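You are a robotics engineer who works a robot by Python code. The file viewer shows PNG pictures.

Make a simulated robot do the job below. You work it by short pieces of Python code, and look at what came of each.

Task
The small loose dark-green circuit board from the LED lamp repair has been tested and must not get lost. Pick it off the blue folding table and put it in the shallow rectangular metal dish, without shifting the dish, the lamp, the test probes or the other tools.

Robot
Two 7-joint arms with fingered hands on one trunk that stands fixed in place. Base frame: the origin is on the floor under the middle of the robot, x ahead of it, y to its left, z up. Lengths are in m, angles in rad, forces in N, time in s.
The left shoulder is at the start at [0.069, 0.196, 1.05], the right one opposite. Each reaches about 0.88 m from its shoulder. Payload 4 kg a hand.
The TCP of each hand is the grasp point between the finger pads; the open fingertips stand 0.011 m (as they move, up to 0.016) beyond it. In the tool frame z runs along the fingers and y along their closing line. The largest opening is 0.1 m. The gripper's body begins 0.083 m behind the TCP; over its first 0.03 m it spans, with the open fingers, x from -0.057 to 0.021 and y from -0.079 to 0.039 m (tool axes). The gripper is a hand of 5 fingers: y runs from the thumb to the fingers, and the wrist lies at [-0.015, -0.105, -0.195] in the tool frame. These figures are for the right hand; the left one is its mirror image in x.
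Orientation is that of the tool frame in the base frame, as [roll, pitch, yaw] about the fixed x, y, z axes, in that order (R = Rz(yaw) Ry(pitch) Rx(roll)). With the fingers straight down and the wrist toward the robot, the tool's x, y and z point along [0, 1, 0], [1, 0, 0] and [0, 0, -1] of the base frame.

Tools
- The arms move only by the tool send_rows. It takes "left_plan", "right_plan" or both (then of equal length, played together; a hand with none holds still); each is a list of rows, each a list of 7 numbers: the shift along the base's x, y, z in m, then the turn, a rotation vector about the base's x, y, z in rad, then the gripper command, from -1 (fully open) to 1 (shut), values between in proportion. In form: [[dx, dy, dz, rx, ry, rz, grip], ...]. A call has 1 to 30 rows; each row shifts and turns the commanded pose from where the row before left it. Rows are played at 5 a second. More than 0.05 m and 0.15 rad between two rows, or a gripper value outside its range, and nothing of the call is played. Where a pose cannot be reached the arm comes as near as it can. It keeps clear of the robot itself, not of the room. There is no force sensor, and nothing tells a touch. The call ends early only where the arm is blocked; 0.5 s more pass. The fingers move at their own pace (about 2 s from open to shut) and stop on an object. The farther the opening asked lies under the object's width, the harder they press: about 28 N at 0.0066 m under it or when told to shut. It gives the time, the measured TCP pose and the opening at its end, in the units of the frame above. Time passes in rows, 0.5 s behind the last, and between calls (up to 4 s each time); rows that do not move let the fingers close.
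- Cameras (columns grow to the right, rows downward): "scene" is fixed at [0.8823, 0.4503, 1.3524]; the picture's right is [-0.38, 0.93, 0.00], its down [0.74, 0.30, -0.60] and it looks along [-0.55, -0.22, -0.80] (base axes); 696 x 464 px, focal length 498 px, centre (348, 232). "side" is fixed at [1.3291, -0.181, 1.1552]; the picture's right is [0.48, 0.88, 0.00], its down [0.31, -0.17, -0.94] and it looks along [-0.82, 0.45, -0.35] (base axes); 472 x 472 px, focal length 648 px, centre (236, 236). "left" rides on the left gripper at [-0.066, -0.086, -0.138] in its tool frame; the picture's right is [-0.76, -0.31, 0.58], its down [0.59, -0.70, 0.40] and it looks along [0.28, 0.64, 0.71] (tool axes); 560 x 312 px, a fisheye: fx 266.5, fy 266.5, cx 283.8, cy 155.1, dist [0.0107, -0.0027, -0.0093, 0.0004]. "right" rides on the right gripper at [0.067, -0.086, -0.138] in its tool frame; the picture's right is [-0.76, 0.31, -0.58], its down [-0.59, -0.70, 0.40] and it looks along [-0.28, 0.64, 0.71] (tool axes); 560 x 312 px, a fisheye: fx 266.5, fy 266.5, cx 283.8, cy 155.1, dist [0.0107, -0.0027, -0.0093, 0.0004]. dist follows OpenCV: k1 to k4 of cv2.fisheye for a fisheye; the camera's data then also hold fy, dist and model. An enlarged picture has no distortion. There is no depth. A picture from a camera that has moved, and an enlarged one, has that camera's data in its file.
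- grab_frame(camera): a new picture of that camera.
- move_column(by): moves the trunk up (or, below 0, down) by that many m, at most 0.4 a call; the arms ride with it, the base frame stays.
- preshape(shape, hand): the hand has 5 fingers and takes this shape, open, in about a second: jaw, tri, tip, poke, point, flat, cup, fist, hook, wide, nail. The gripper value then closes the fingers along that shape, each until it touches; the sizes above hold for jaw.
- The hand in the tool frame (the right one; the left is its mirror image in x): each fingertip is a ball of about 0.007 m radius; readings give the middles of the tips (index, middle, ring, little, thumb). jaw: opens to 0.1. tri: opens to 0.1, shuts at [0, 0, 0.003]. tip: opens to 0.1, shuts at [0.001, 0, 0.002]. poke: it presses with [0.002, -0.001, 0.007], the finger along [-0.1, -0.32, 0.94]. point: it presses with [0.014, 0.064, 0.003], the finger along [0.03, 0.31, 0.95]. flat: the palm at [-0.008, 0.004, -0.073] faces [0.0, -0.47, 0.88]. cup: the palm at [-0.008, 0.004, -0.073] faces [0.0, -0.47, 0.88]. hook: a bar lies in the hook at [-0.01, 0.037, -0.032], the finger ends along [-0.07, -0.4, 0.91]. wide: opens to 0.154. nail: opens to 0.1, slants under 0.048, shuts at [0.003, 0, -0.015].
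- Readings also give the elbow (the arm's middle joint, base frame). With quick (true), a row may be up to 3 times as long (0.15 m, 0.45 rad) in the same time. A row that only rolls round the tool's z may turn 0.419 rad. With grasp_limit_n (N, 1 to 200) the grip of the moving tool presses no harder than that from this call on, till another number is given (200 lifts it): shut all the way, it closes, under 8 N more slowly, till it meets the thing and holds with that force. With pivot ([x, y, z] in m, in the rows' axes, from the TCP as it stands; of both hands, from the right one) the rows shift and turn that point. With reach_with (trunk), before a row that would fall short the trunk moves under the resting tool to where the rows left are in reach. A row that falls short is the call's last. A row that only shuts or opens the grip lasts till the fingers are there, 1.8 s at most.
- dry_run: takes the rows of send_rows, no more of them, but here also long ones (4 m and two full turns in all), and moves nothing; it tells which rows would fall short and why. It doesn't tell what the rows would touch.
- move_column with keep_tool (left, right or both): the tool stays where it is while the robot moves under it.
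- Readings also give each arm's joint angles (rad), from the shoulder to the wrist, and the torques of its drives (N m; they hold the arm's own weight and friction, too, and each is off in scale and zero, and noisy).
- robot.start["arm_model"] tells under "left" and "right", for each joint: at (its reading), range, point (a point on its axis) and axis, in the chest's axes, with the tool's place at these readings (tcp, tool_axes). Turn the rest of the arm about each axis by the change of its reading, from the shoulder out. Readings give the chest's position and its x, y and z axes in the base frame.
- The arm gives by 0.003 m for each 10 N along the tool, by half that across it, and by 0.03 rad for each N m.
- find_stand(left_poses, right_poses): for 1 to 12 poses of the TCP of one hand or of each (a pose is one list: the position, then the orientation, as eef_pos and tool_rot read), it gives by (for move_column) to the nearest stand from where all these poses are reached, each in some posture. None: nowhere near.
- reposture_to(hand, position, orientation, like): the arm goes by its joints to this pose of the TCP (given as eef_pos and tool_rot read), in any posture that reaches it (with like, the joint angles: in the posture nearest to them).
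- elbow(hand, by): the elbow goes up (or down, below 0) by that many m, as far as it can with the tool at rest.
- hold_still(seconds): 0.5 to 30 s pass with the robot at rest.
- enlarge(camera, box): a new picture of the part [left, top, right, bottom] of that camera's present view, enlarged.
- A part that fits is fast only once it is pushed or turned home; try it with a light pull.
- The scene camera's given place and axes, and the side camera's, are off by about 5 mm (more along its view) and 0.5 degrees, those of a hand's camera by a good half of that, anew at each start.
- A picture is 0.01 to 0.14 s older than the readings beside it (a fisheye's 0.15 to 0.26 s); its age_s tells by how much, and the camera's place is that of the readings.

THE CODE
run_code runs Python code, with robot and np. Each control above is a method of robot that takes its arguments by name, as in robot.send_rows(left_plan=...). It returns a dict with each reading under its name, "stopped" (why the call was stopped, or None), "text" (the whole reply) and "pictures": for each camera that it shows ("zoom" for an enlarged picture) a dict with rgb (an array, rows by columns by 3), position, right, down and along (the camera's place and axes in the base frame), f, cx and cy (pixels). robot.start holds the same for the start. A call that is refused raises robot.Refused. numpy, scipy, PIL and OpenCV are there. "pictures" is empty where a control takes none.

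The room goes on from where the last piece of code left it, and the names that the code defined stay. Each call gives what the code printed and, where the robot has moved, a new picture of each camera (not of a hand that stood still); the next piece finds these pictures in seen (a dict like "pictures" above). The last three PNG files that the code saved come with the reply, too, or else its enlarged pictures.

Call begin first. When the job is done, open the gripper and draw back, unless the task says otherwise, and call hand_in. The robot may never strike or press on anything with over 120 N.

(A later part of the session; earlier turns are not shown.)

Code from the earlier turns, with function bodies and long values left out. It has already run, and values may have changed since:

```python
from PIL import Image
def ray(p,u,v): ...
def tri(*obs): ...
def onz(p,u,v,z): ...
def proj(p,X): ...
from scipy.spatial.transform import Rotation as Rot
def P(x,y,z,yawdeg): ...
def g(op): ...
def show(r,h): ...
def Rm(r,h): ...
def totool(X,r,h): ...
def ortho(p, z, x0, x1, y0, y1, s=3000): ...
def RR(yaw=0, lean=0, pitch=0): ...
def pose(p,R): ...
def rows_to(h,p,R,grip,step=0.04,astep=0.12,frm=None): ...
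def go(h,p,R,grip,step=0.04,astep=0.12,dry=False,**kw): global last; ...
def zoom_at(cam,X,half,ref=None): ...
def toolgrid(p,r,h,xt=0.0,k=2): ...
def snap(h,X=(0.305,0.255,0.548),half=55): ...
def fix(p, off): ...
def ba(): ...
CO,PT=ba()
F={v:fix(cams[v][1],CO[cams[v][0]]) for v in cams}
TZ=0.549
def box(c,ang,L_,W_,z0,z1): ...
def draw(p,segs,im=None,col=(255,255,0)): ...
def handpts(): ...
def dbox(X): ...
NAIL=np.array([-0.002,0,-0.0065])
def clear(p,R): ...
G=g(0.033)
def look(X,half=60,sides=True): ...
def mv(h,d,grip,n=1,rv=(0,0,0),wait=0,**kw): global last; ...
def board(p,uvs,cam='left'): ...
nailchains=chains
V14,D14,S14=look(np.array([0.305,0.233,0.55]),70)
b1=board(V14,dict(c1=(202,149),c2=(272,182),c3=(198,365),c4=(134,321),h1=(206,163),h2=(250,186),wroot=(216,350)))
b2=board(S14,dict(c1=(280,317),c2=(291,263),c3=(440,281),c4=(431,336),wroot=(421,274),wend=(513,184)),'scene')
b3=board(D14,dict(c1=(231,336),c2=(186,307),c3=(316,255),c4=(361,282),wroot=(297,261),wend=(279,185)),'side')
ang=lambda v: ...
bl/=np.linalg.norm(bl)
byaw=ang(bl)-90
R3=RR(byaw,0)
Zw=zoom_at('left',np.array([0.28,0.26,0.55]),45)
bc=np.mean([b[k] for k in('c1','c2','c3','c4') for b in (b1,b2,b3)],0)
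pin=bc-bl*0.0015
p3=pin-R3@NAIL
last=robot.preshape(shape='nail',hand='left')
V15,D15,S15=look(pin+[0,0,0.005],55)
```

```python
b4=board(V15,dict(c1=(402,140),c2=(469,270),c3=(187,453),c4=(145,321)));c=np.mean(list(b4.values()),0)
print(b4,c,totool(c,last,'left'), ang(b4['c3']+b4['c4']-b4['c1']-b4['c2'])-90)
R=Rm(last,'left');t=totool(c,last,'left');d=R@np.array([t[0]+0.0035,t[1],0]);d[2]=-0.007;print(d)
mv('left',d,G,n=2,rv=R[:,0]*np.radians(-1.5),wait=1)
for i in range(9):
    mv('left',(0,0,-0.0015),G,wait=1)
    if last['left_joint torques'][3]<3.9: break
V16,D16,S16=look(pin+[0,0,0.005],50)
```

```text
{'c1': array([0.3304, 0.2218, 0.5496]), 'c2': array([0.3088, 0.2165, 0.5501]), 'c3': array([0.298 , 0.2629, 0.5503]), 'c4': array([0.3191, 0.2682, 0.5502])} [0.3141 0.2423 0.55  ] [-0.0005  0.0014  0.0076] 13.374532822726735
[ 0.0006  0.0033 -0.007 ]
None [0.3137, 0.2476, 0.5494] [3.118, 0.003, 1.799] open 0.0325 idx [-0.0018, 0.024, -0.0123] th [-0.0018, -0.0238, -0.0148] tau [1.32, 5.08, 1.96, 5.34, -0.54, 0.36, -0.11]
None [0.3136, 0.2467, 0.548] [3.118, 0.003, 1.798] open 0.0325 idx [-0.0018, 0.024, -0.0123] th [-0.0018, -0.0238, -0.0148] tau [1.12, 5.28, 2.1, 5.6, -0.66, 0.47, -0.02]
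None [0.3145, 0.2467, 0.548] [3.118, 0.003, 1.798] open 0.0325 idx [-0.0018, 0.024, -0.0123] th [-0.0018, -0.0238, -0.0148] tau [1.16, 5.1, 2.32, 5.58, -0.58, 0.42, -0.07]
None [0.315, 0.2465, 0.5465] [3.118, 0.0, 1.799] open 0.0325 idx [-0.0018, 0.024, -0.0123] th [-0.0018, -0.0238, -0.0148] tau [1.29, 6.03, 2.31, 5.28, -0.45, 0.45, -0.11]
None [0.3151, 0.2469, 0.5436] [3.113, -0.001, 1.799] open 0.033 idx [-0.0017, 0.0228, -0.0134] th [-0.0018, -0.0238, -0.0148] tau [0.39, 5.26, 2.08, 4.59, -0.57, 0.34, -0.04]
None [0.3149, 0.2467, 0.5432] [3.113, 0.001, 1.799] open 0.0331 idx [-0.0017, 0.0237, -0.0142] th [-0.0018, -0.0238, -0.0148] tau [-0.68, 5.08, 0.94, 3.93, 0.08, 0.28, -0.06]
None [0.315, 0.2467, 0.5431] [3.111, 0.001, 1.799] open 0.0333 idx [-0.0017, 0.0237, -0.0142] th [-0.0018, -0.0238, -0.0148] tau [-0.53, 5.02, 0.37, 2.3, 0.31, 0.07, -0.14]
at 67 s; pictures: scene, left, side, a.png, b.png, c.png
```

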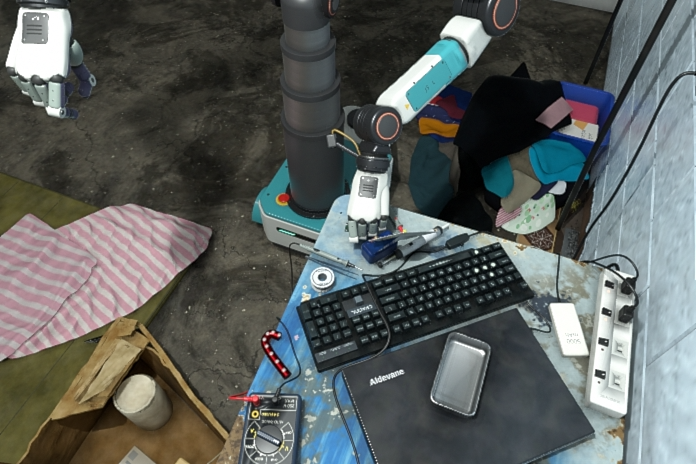

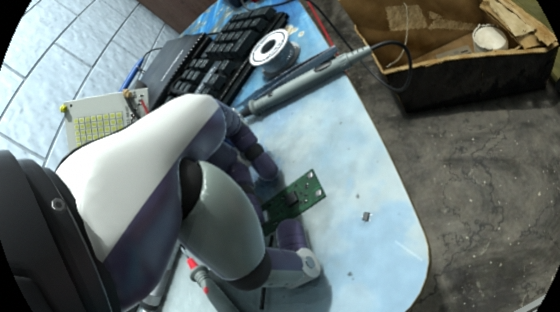

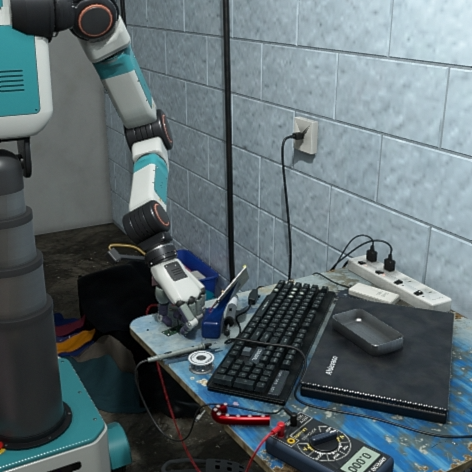

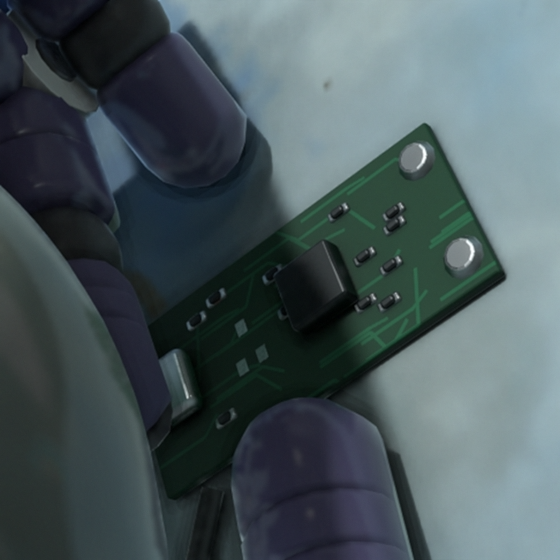

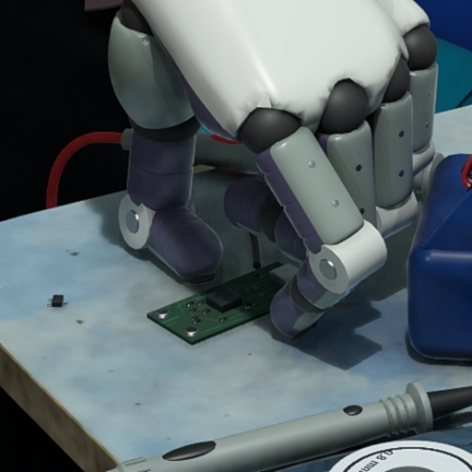

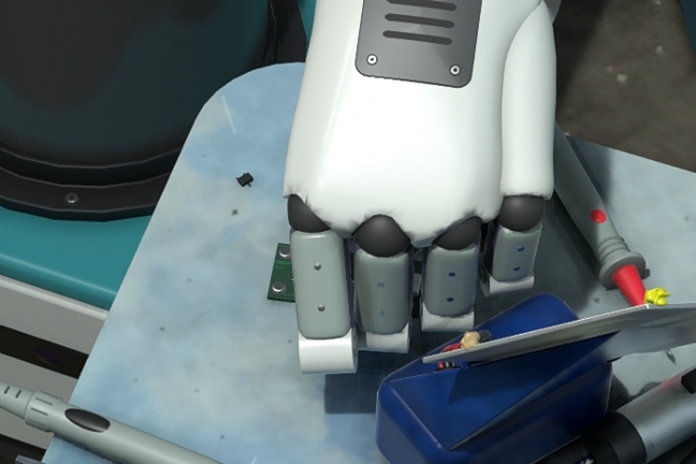

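```python
print(clear(np.array(last['left_eef_pos']),Rm(last,'left')))
mv('left',(0,0,0),1.0,grasp_limit_n=5)
V17,D17,S17=look(pin+[0,0,0.005],50)
```

```text
{'thumb': 59.7, 'index': 7.0, 'middle': 12.6, 'ring': 5.5, 'little': 5.2}
None [0.315, 0.2459, 0.5442] [3.11, 0.001, 1.8] open 0.0276 idx [-0.0032, 0.0197, -0.014] th [-0.0022, -0.0199, -0.0164] tau [-2.15, 4.42, 0.54, 2.15, 0.1, -0.11, -0.15]
at 68 s; pictures: scene, left, side, a.png, b.png, c.png
```

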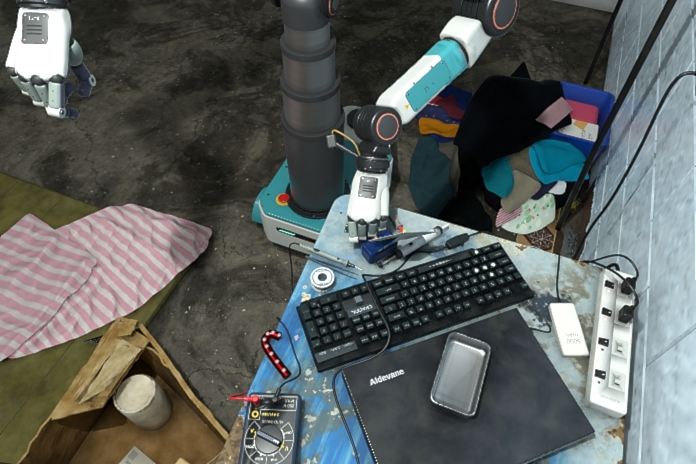

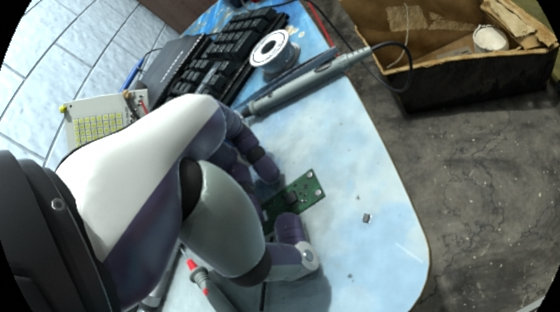

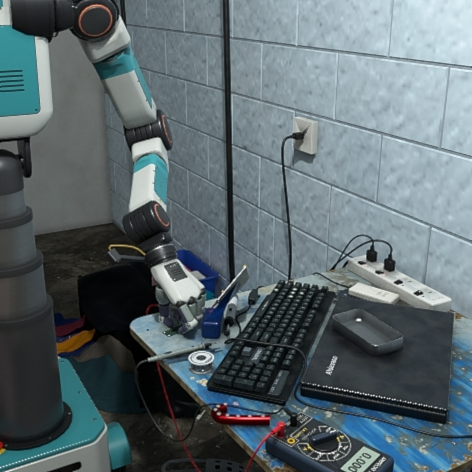

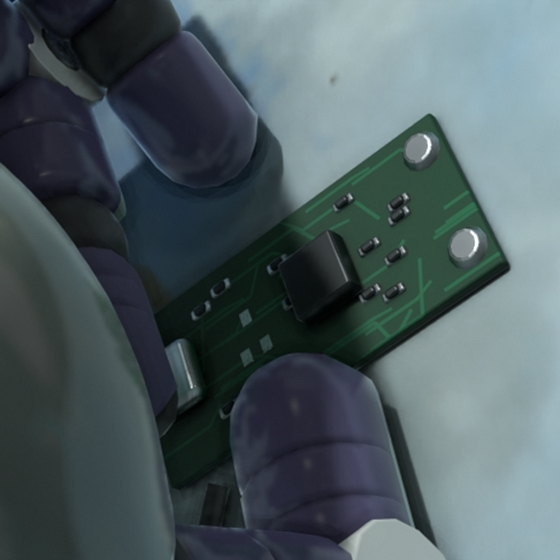

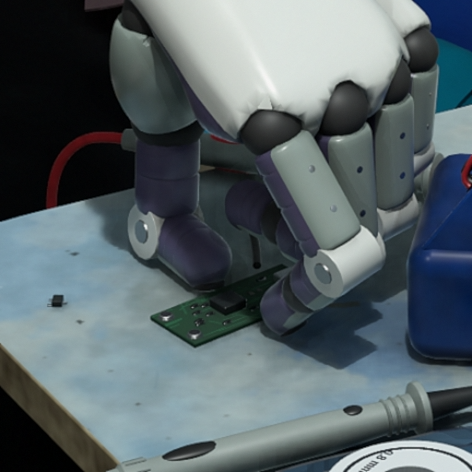

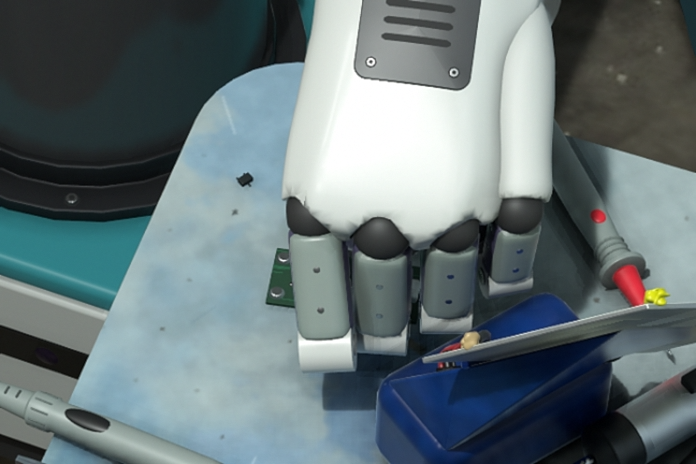

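```python
mv('left',(0,0,0),1.0,wait=1)
mv('left',(0,0,0.008),1.0,wait=2)
V18,D18,S18=look(pin+[0,0,0.005],50)
```

```text
None [0.3137, 0.2469, 0.5426] [3.114, 0.005, 1.799] open 0.0161 idx [-0.0037, 0.0148, -0.0153] th [-0.0035, -0.0154, -0.0162] tau [-1.34, 5.14, 0.76, 3.32, 0.03, 0.05, -0.13]
None [0.3139, 0.2453, 0.547] [3.116, 0.001, 1.797] open 0.0149 idx [-0.0028, 0.0158, -0.0135] th [-0.003, -0.0149, -0.015] tau [1.25, 6.17, 2.41, 5.81, -0.57, 0.38, -0.07]
at 70 s; pictures: scene, left, side, a.png, b.png, c.png
```

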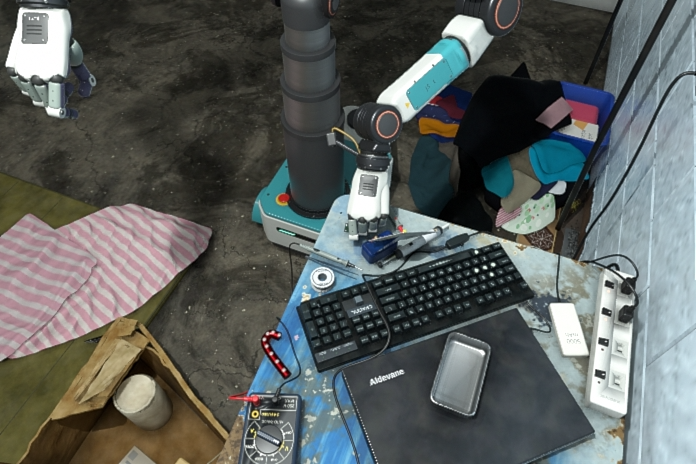

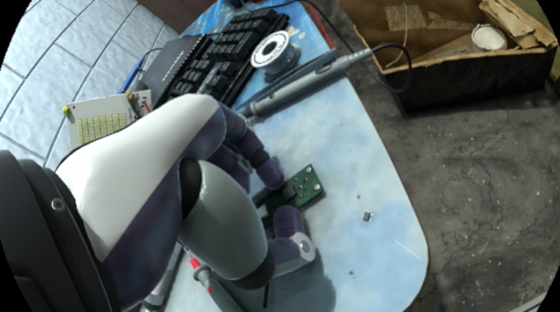

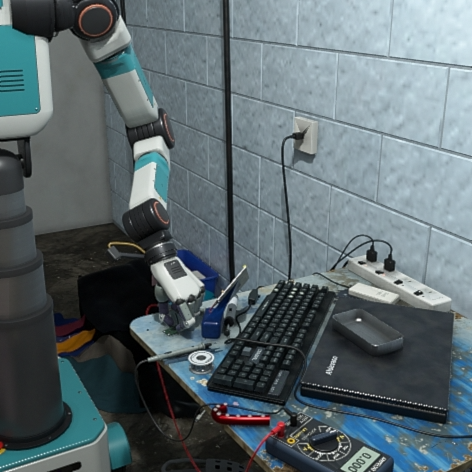

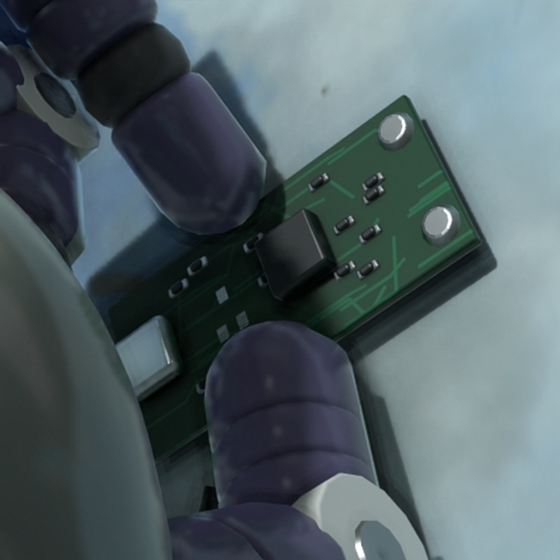

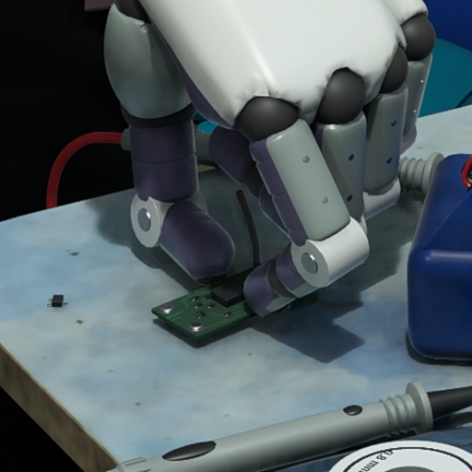

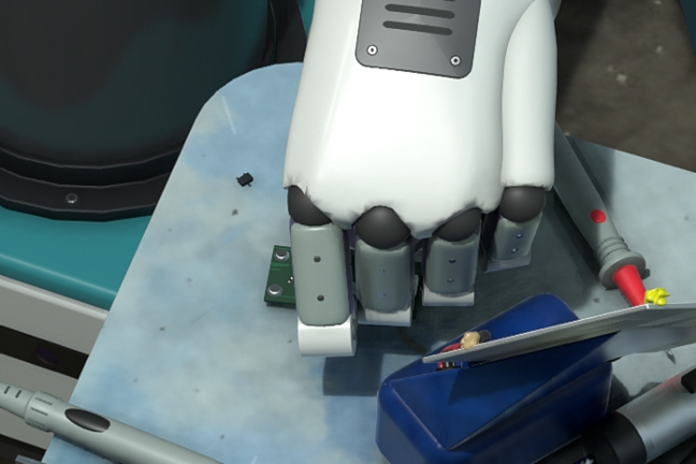

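```python
mv('left',(0,-0.002,0.008),1.0,n=2,wait=1)
Va=robot.enlarge(camera='left',box=[245,150,345,250])['pictures']['zoom']
last=robot.hold_still(seconds=4);show(last,'left')
Vb=robot.enlarge(camera='left',box=[245,150,345,250])['pictures']['zoom']
Image.fromarray(np.hstack([Va['rgb'],Vb['rgb']])).save('a.png')
Db=zoom_at('side',pin+[0,0,0.02],30);Image.fromarray(Db['rgb']).save('b.png')
```

```text
None [0.3143, 0.2459, 0.5561] [3.114, 0.002, 1.798] open 0.0149 idx [-0.0028, 0.0158, -0.0135] th [-0.003, -0.0149, -0.015] tau [0.58, 5.83, 2.16, 5.56, -0.49, 0.45, -0.06]
None t 74.8 left [0.3142, 0.2459, 0.5557] [3.116, 0.002, 1.797] open 0.015 tips [[-0.0028, 0.0158, -0.0135], [0.0083, -0.0145, -0.0457], [0.0224, -0.0184, -0.0529], [0.0317, -0.0176, -0.0608], [-0.0025, -0.0145, -0.0149]] q [-0.403, 0.524, -0.297, 1.977, -0.258, -0.855, 0.953] tau [0.83, 5.38, 2.05, 5.61, -0.59, 0.44, -0.07] elbow [-0.07, 0.3609, 0.8542]
at 75 s; pictures: scene, left, side, a.png, b.png
```

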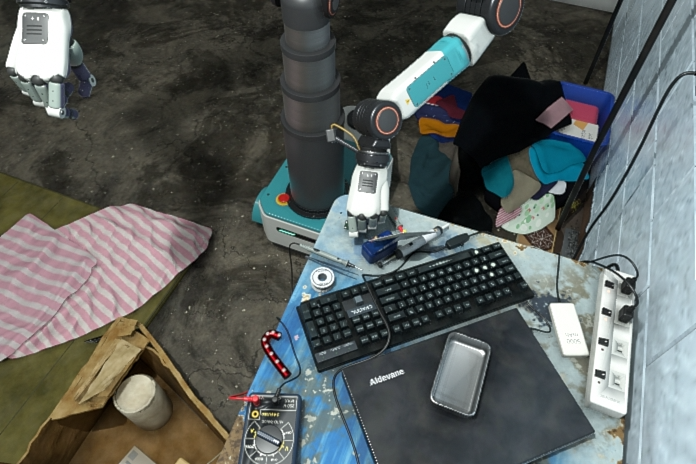

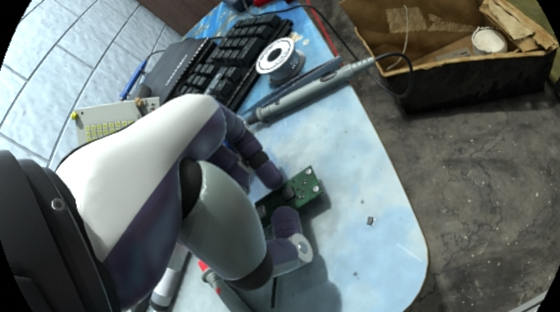

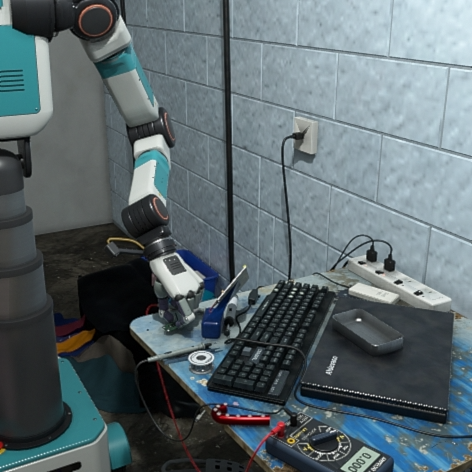

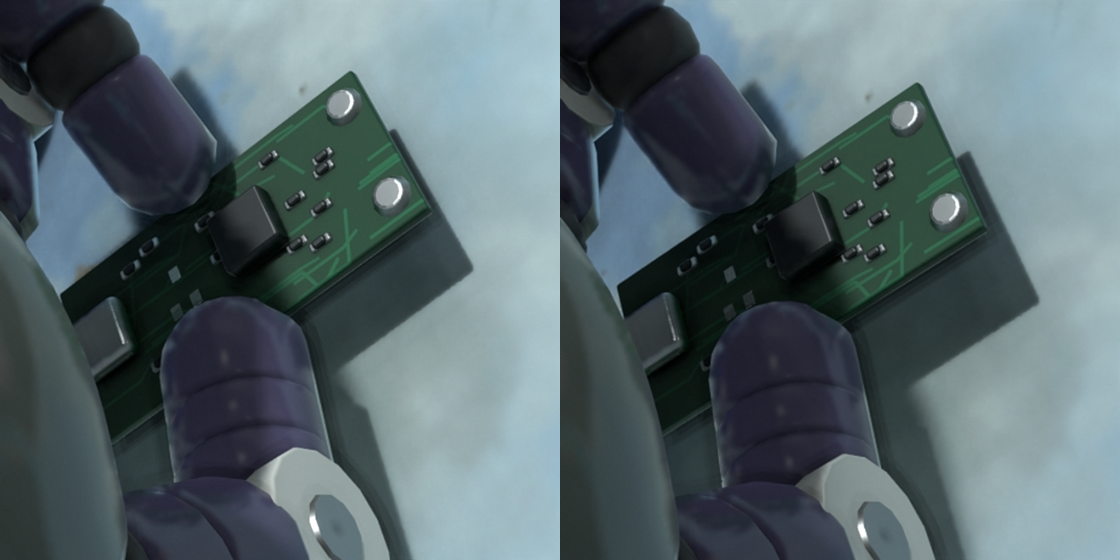

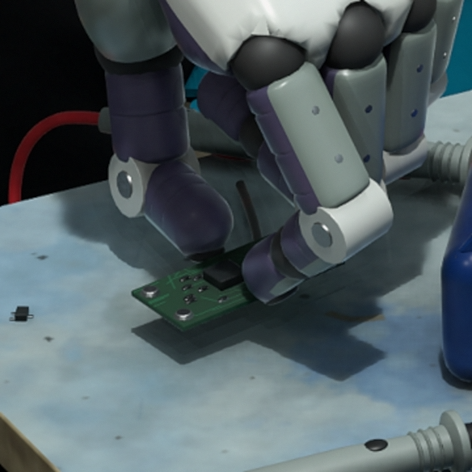

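```python
def inhand(): return robot.enlarge(camera='left',box=[245,150,345,250])['pictures']['zoom']
ims=[Vb['rgb']]
for i in range(3):
    last=robot.hold_still(seconds=3);print(last['left_opening'],last['left_fingertips'][0],last['left_fingertips'][4])
    Vc=inhand();ims.append(Vc['rgb'])
Image.fromarray(np.vstack([np.hstack(ims[:2]),np.hstack(ims[2:])])).save('a.png')
Db=zoom_at('side',pin+[0,0,0.02],30);Image.fromarray(Db['rgb']).save('b.png')
```

```text
0.0142 [-0.0031, 0.0135, -0.0133] [-0.0019, -0.0154, -0.0153]
0.0142 [-0.0031, 0.0135, -0.0133] [-0.0019, -0.0154, -0.0153]
0.0138 [-0.0031, 0.0135, -0.0133] [-0.0033, -0.0162, -0.0148]
at 84 s; pictures: scene, side, a.png, b.png
```

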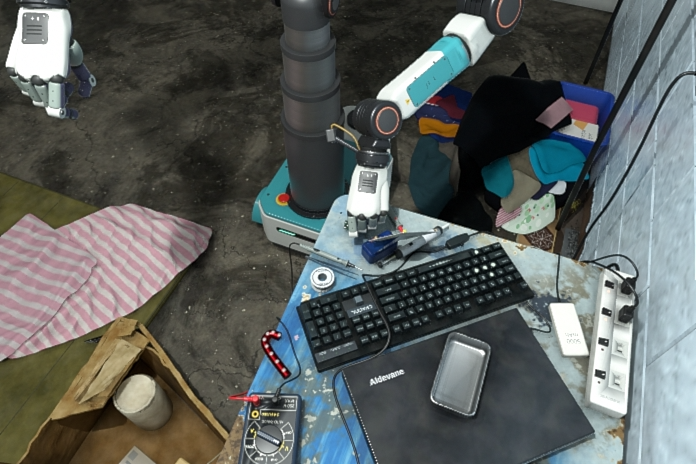

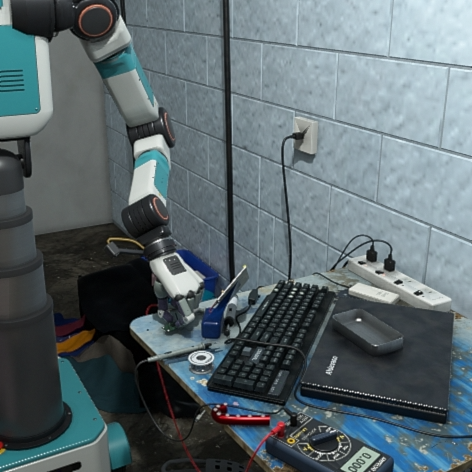

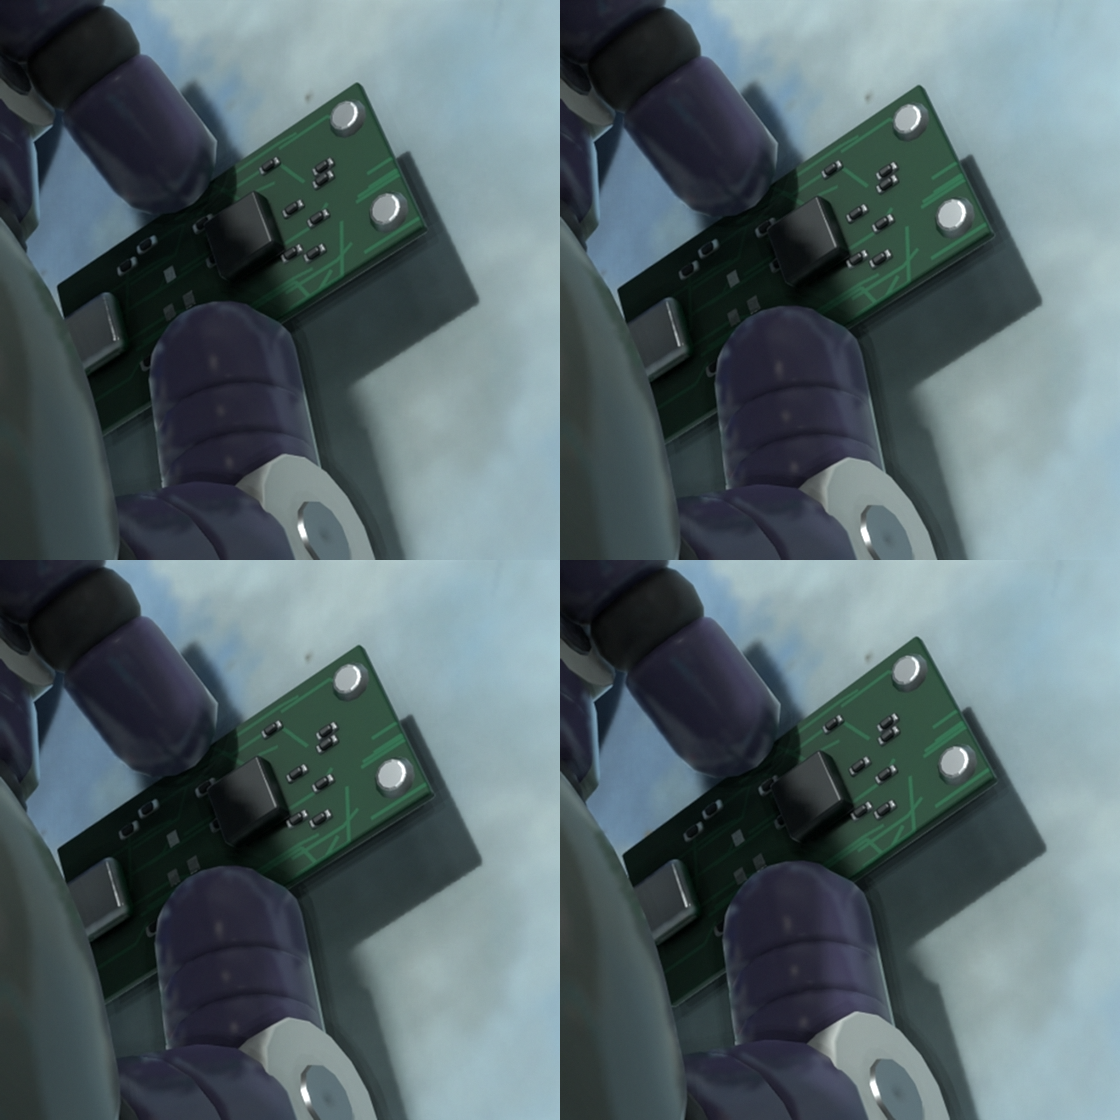

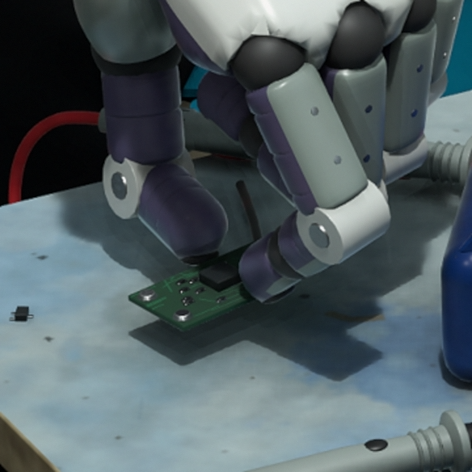

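```python
dc=np.mean([PT[k] for k in('d1','d2','d3','d4')],0);print('dish',dc)
def path(h,wps,grip,step=0.025,astep=0.08):
    frm=(np.array(last[h+'_eef_pos']),Rm(last,h));rows=[]
    for p,R in wps:
        rows+=rows_to(h,p,R,grip,step,astep,frm=frm);frm=(np.array(p,float),R)
    return rows
Rd=RR(0.5,0,-1.5)
wps=[((0.314,0.238,0.585),RR(10,0,-1.5)),((0.335,0.218,0.62),RR(3,0,-1.5)),((0.47,0.218,0.63),Rd),((0.52,0.33,0.635),Rd),((0.554,0.511,0.635),Rd)]
rows=path('left',wps,1.0);print(len(rows))
p=np.array(last['left_eef_pos']);R=Rm(last,'left');m=[]
for rw in rows:
    p=p+rw[:3];R=Rot.from_rotvec(rw[3:6]).as_matrix()@R;m.append(min(clear(p,R).values()))
print(m)
print(robot.dry_run(left_plan=rows[:30])['text'])
print(robot.dry_run(left_plan=path('left',wps+[((0.554,0.511,0.572),Rd)],1.0,step=0.04))['text'])
```

```text
dish [0.551  0.5097 0.6016]
23
[24.7, 37.7, 51.5, 56.2, 43.5, 38.6, 43.9, 51.8, 61.9, 75.4, 60.4, 52.0, 52.9, 61.9, 72.1, 77.2, 84.7, 95.8, 110.3, 127.1, 145.5, 165.0, 185.2]
every row is in reach
left fingertips at the last pose, as now bent (base frame): [[0.568, 0.507, 0.65], [0.538, 0.517, 0.681], [0.534, 0.532, 0.688], [0.535, 0.541, 0.696], [0.538, 0.506, 0.65]]
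every row is in reach
left fingertips at the last pose, as now bent (base frame): [[0.567, 0.507, 0.587], [0.537, 0.517, 0.618], [0.533, 0.532, 0.625], [0.535, 0.541, 0.633], [0.537, 0.506, 0.587]]
at 84 s; pictures: scene, side
```

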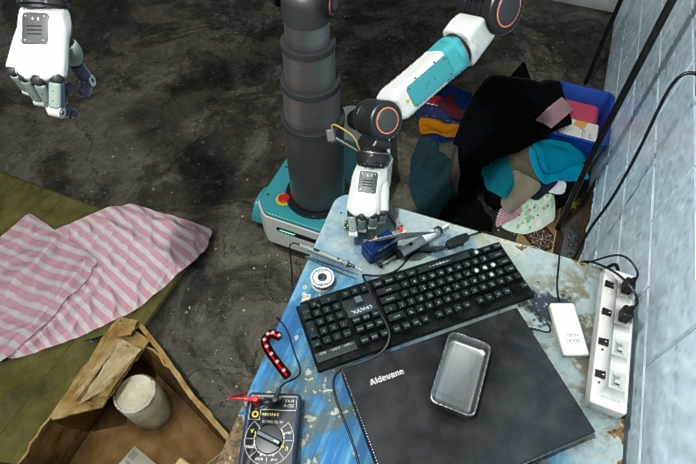

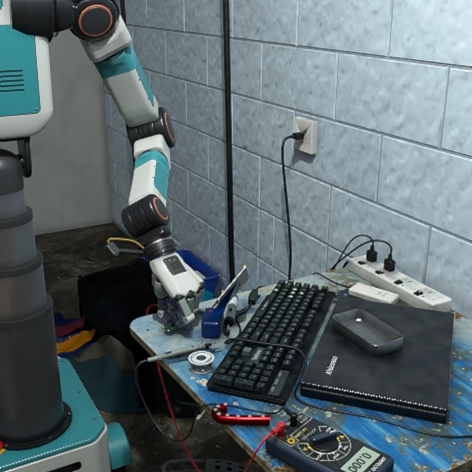

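```python
wps=[((0.314,0.241,0.585),RR(10,0,-1.5)),((0.335,0.228,0.62),RR(3,0,-1.5)),((0.47,0.228,0.63),Rd),((0.52,0.33,0.635),Rd),((0.55,0.49,0.635),Rd),((0.553,0.511,0.63),Rd)]
rows=path('left',wps,1.0,step=0.021);print(len(rows))
last=robot.send_rows(left_plan=rows[:30]);show(last,'left')
if len(rows)>30 and not last['stopped']: last=robot.send_rows(left_plan=rows[30:]);show(last,'left')
V20,D20,S20=[zoom_at('left',dc,95),zoom_at('side',dc+[0,0,0.02],60),zoom_at('scene',dc,65)]
for n,p in zip('abc',(V20,D20,S20)): Image.fromarray(p['rgb']).save(n+'.png')
```

```text
28
None t 89.9 left [0.5527, 0.5106, 0.6303] [3.114, 0.0, 1.58] open 0.0138 tips [[-0.0031, 0.0135, -0.0133], [0.0083, -0.0145, -0.0457], [0.0224, -0.0184, -0.0529], [0.0317, -0.0176, -0.0608], [-0.0019, -0.0165, -0.0157]] q [0.438, 0.899, -0.44, 1.08, 1.148, -0.613, -0.218] tau [13.22, 14.74, 6.23, 2.47, 0.22, 0.74, -0.11] elbow [0.1506, 0.4559, 0.927]
at 90 s; pictures: scene, left, side, a.png, b.png, c.png
```

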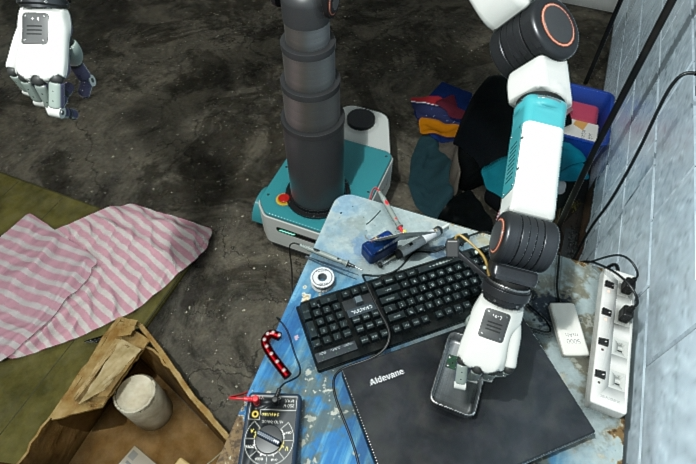

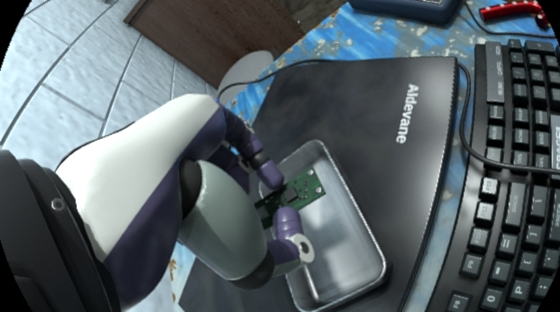

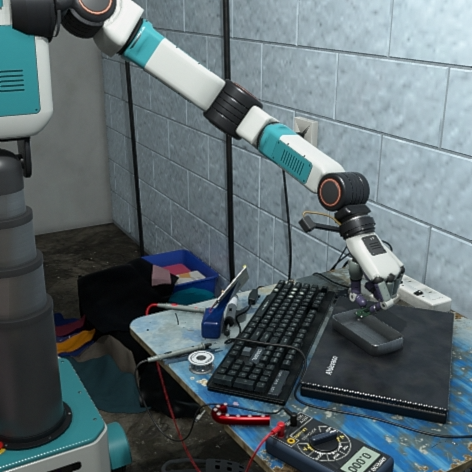

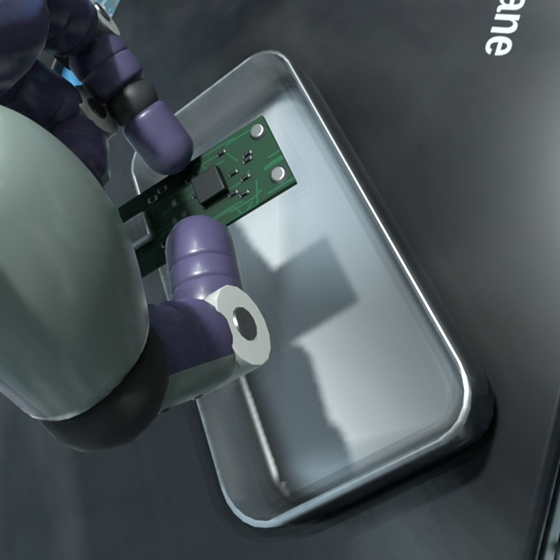

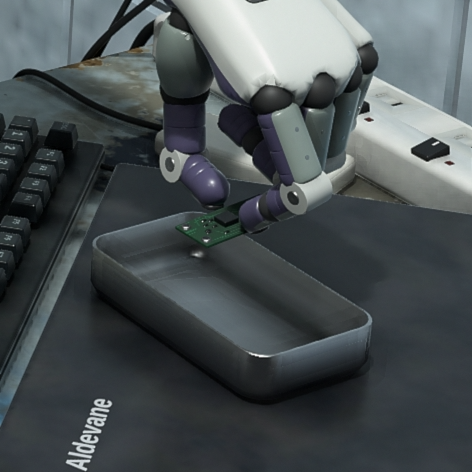

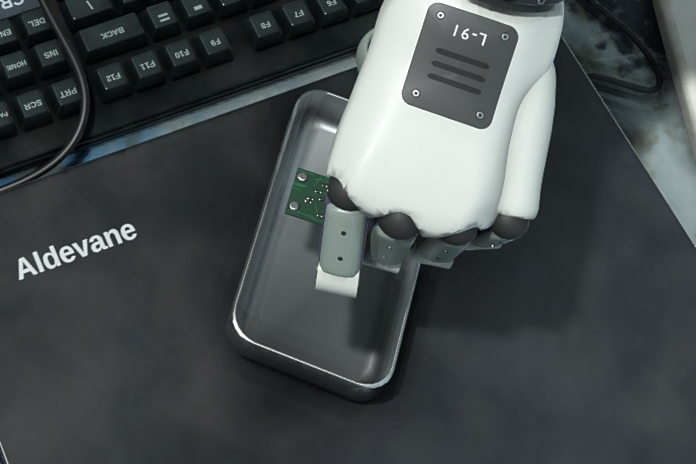

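```python
f20=fix(V20,CO['left']);d20=fix(D20,CO['side']);s20=fix(S20,CO['scene'])
for n,a,b,c in [('h1',(257,131),(207,241),(294,206)),('h2',(278,175),(186,228),(302,177)),('c1',(263,115),(209,246),(286,213)),('c2',(296,183),(177,229),(297,168))]:
    X,e=tri((f20,*a),(d20,*b),(s20,*c));print(n,X,e,totool(X,last,'left'))
print('Ald e',tri((f20,498,47),(d20,101,405),(s20,127,233)))
print('rim corners',tri((f20,277,52),(d20,258,355),(s20,237,333)),tri((f20,464,415),(d20,95,243),(s20,312,93)),tri((f20,253,523),(d20,190,212)))
a=ortho(f20,0.601,0.47,0.63,0.45,0.57,4000);b=ortho(F['S2'],0.601,0.47,0.63,0.45,0.57,4000)
Image.fromarray(np.hstack([a,b])).save('a.png')
```

```text
h1 [0.5621 0.4854 0.6332] [0.0009, 0.0006, 0.0005] [-0.0253  0.0093 -0.0026]
h2 [0.548  0.4852 0.633 ] [0.001, 0.0006, 0.0005] [-0.0253 -0.0049 -0.0028]
c1 [0.566  0.4829 0.6327] [0.0002, 0.0002, 0.0003] [-0.0278  0.0131 -0.002 ]
c2 [0.5444 0.4826 0.6316] [0.0009, 0.0005, 0.0009] [-0.028  -0.0085 -0.0015]
Ald e (array([0.5772, 0.4219, 0.5767]), [0.002, 0.0012, 0.001])
rim corners (array([0.6092, 0.4786, 0.6006]), [0.0004, 0.0013, 0.0014]) (array([0.4917, 0.4803, 0.6007]), [0.0015, 0.001, 0.0005]) (array([0.4906, 0.5372, 0.6028]), [0.0017, 0.0017])
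at 90 s; pictures: a.png
```

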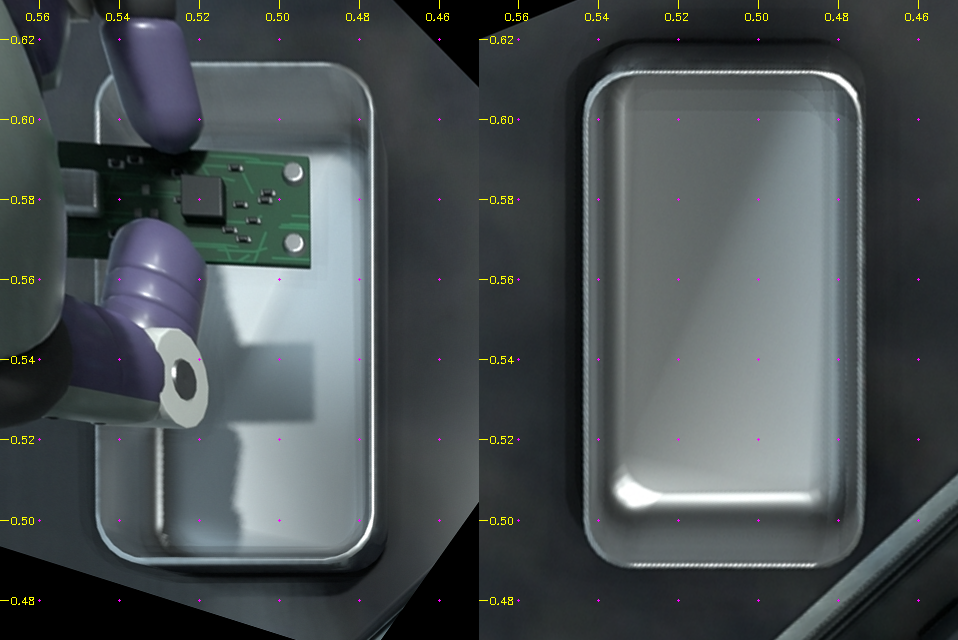

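```python
mv('left',(0.0005,0.004,-0.015),1.0,n=2,rv=(0,0,np.radians(-0.3)))
mv('left',np.array([0.553,0.5145,0.588])-last['left_eef_pos'],1.0,n=4,wait=1)
def lookd():
    o=[zoom_at('left',dc+[0,0,-0.01],110),zoom_at('side',dc+[0,0,0.0],50),zoom_at('scene',dc,55)]
    for n,p in zip('abc',o): Image.fromarray(p['rgb']).save(n+'.png')
    return o
V21,D21,S21=lookd()
```

```text
None [0.552, 0.5138, 0.614] [3.114, 0.0, 1.58] open 0.0138 idx [-0.0031, 0.0135, -0.0133] th [-0.0019, -0.0165, -0.0157] tau [13.02, 15.16, 5.86, 3.04, 0.07, 0.72, -0.02]
None [0.5539, 0.5142, 0.5882] [3.114, 0.0, 1.58] open 0.0138 idx [-0.0031, 0.0135, -0.0133] th [-0.0019, -0.0165, -0.0157] tau [13.6, 14.5, 4.76, 3.25, 0.12, 0.65, -0.04]
at 92 s; pictures: scene, left, side, a.png, b.png, c.png
```

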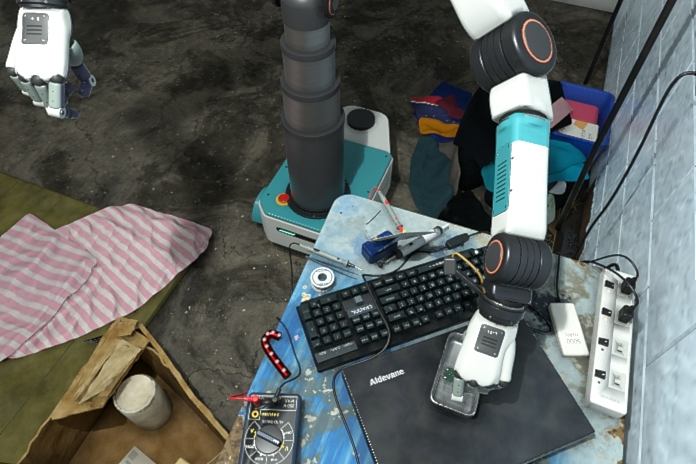

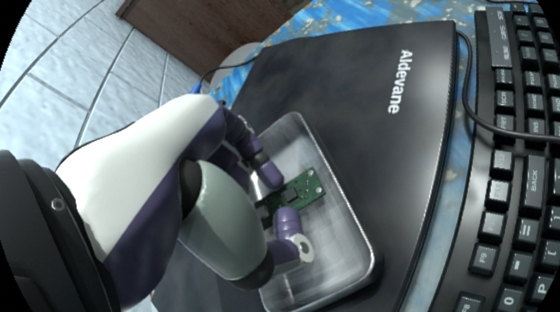

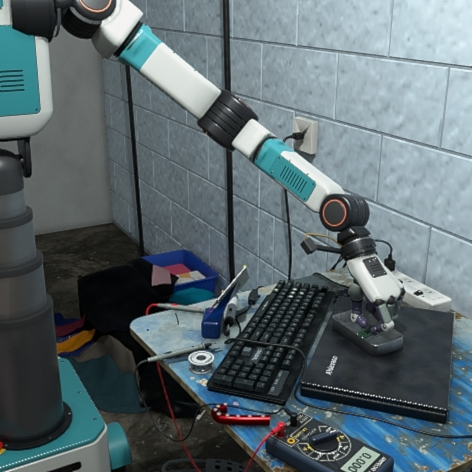

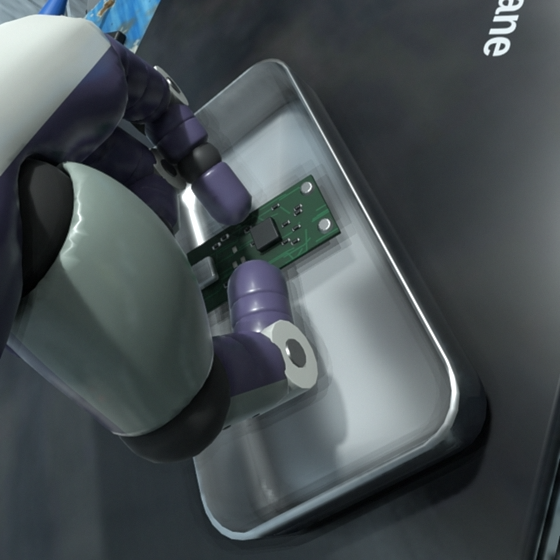

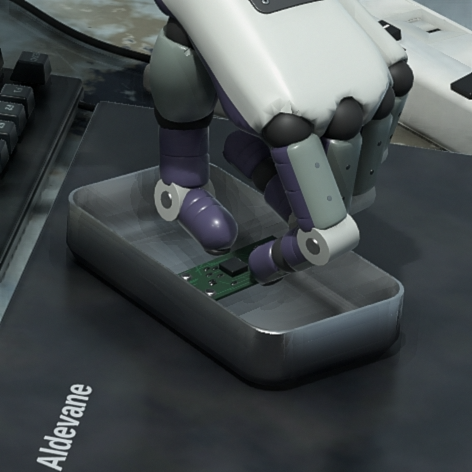

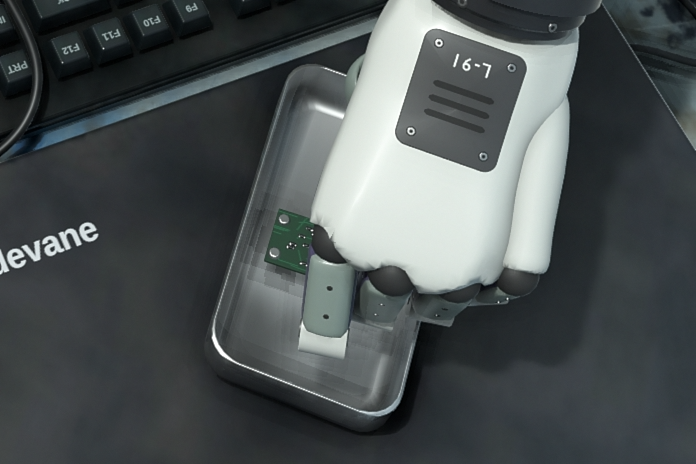

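```python
mv('left',(-0.0005,0,-0.007),1.0,n=3,wait=1)
mv('left',(0,0,-0.004),1.0,n=2,wait=1)
V22,D22,S22=lookd()
```

```text
None [0.5546, 0.5149, 0.582] [3.114, -0.002, 1.58] open 0.0138 idx [-0.0031, 0.0135, -0.0133] th [-0.0019, -0.0165, -0.0157] tau [13.97, 14.65, 4.75, 3.18, 0.13, 0.56, 0.03]
None [0.5544, 0.5132, 0.5766] [3.114, 0.0, 1.58] open 0.0138 idx [-0.0031, 0.0135, -0.0133] th [-0.0019, -0.0165, -0.0157] tau [14.1, 14.32, 4.39, 3.18, 0.17, 0.53, -0.02]
at 94 s; pictures: scene, left, side, a.png, b.png, c.png
```

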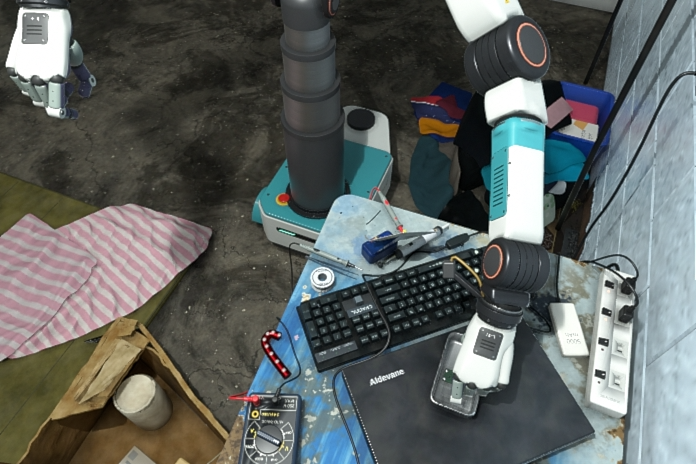

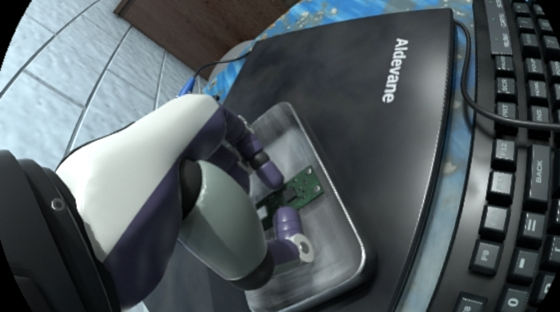

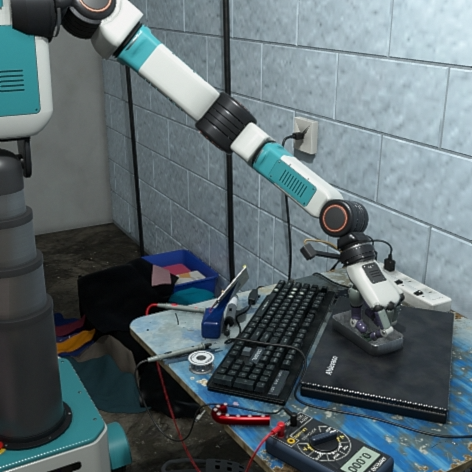

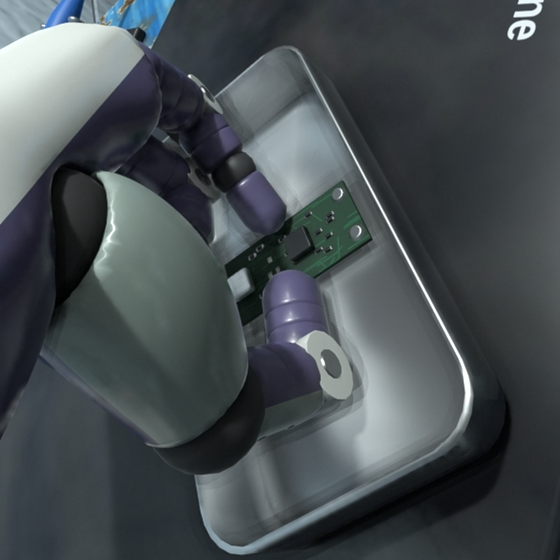

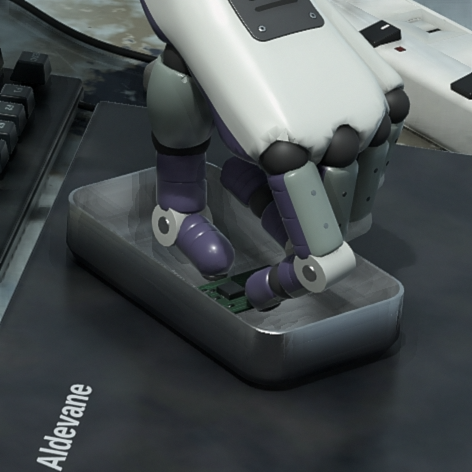

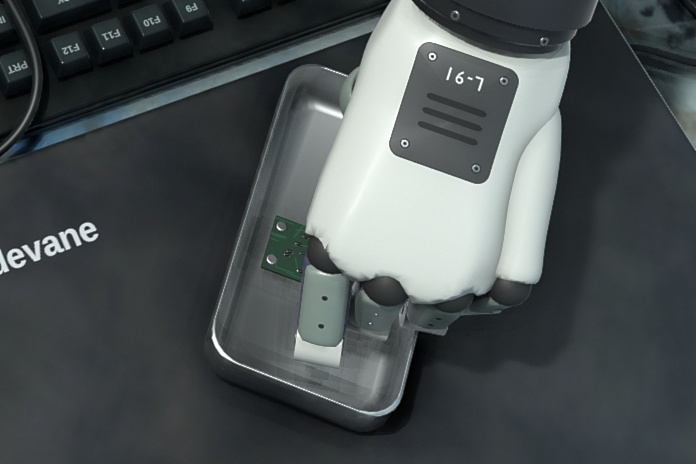

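```python
mv('left',(0,0,0),g(0.026),wait=3)
V23=inhand()
mv('left',(0,0,0.012),g(0.026),n=3,wait=1)
V24,D24,S24=lookd()
Image.fromarray(np.hstack([V23['rgb'],V24['rgb']])).save('a.png')
```

```text
None [0.5544, 0.5134, 0.5768] [3.114, -0.002, 1.58] open 0.026 idx [-0.0029, 0.0209, -0.014] th [-0.0025, -0.0213, -0.0151] tau [13.49, 13.8, 4.68, 3.23, 0.27, 0.59, -0.05]
None [0.5535, 0.5146, 0.5895] [3.114, -0.002, 1.58] open 0.026 idx [-0.0029, 0.0209, -0.014] th [-0.0025, -0.0213, -0.0151] tau [13.61, 14.8, 4.94, 3.11, 0.35, 0.58, -0.09]
at 97 s; pictures: scene, left, side, b.png, c.png, a.png
```

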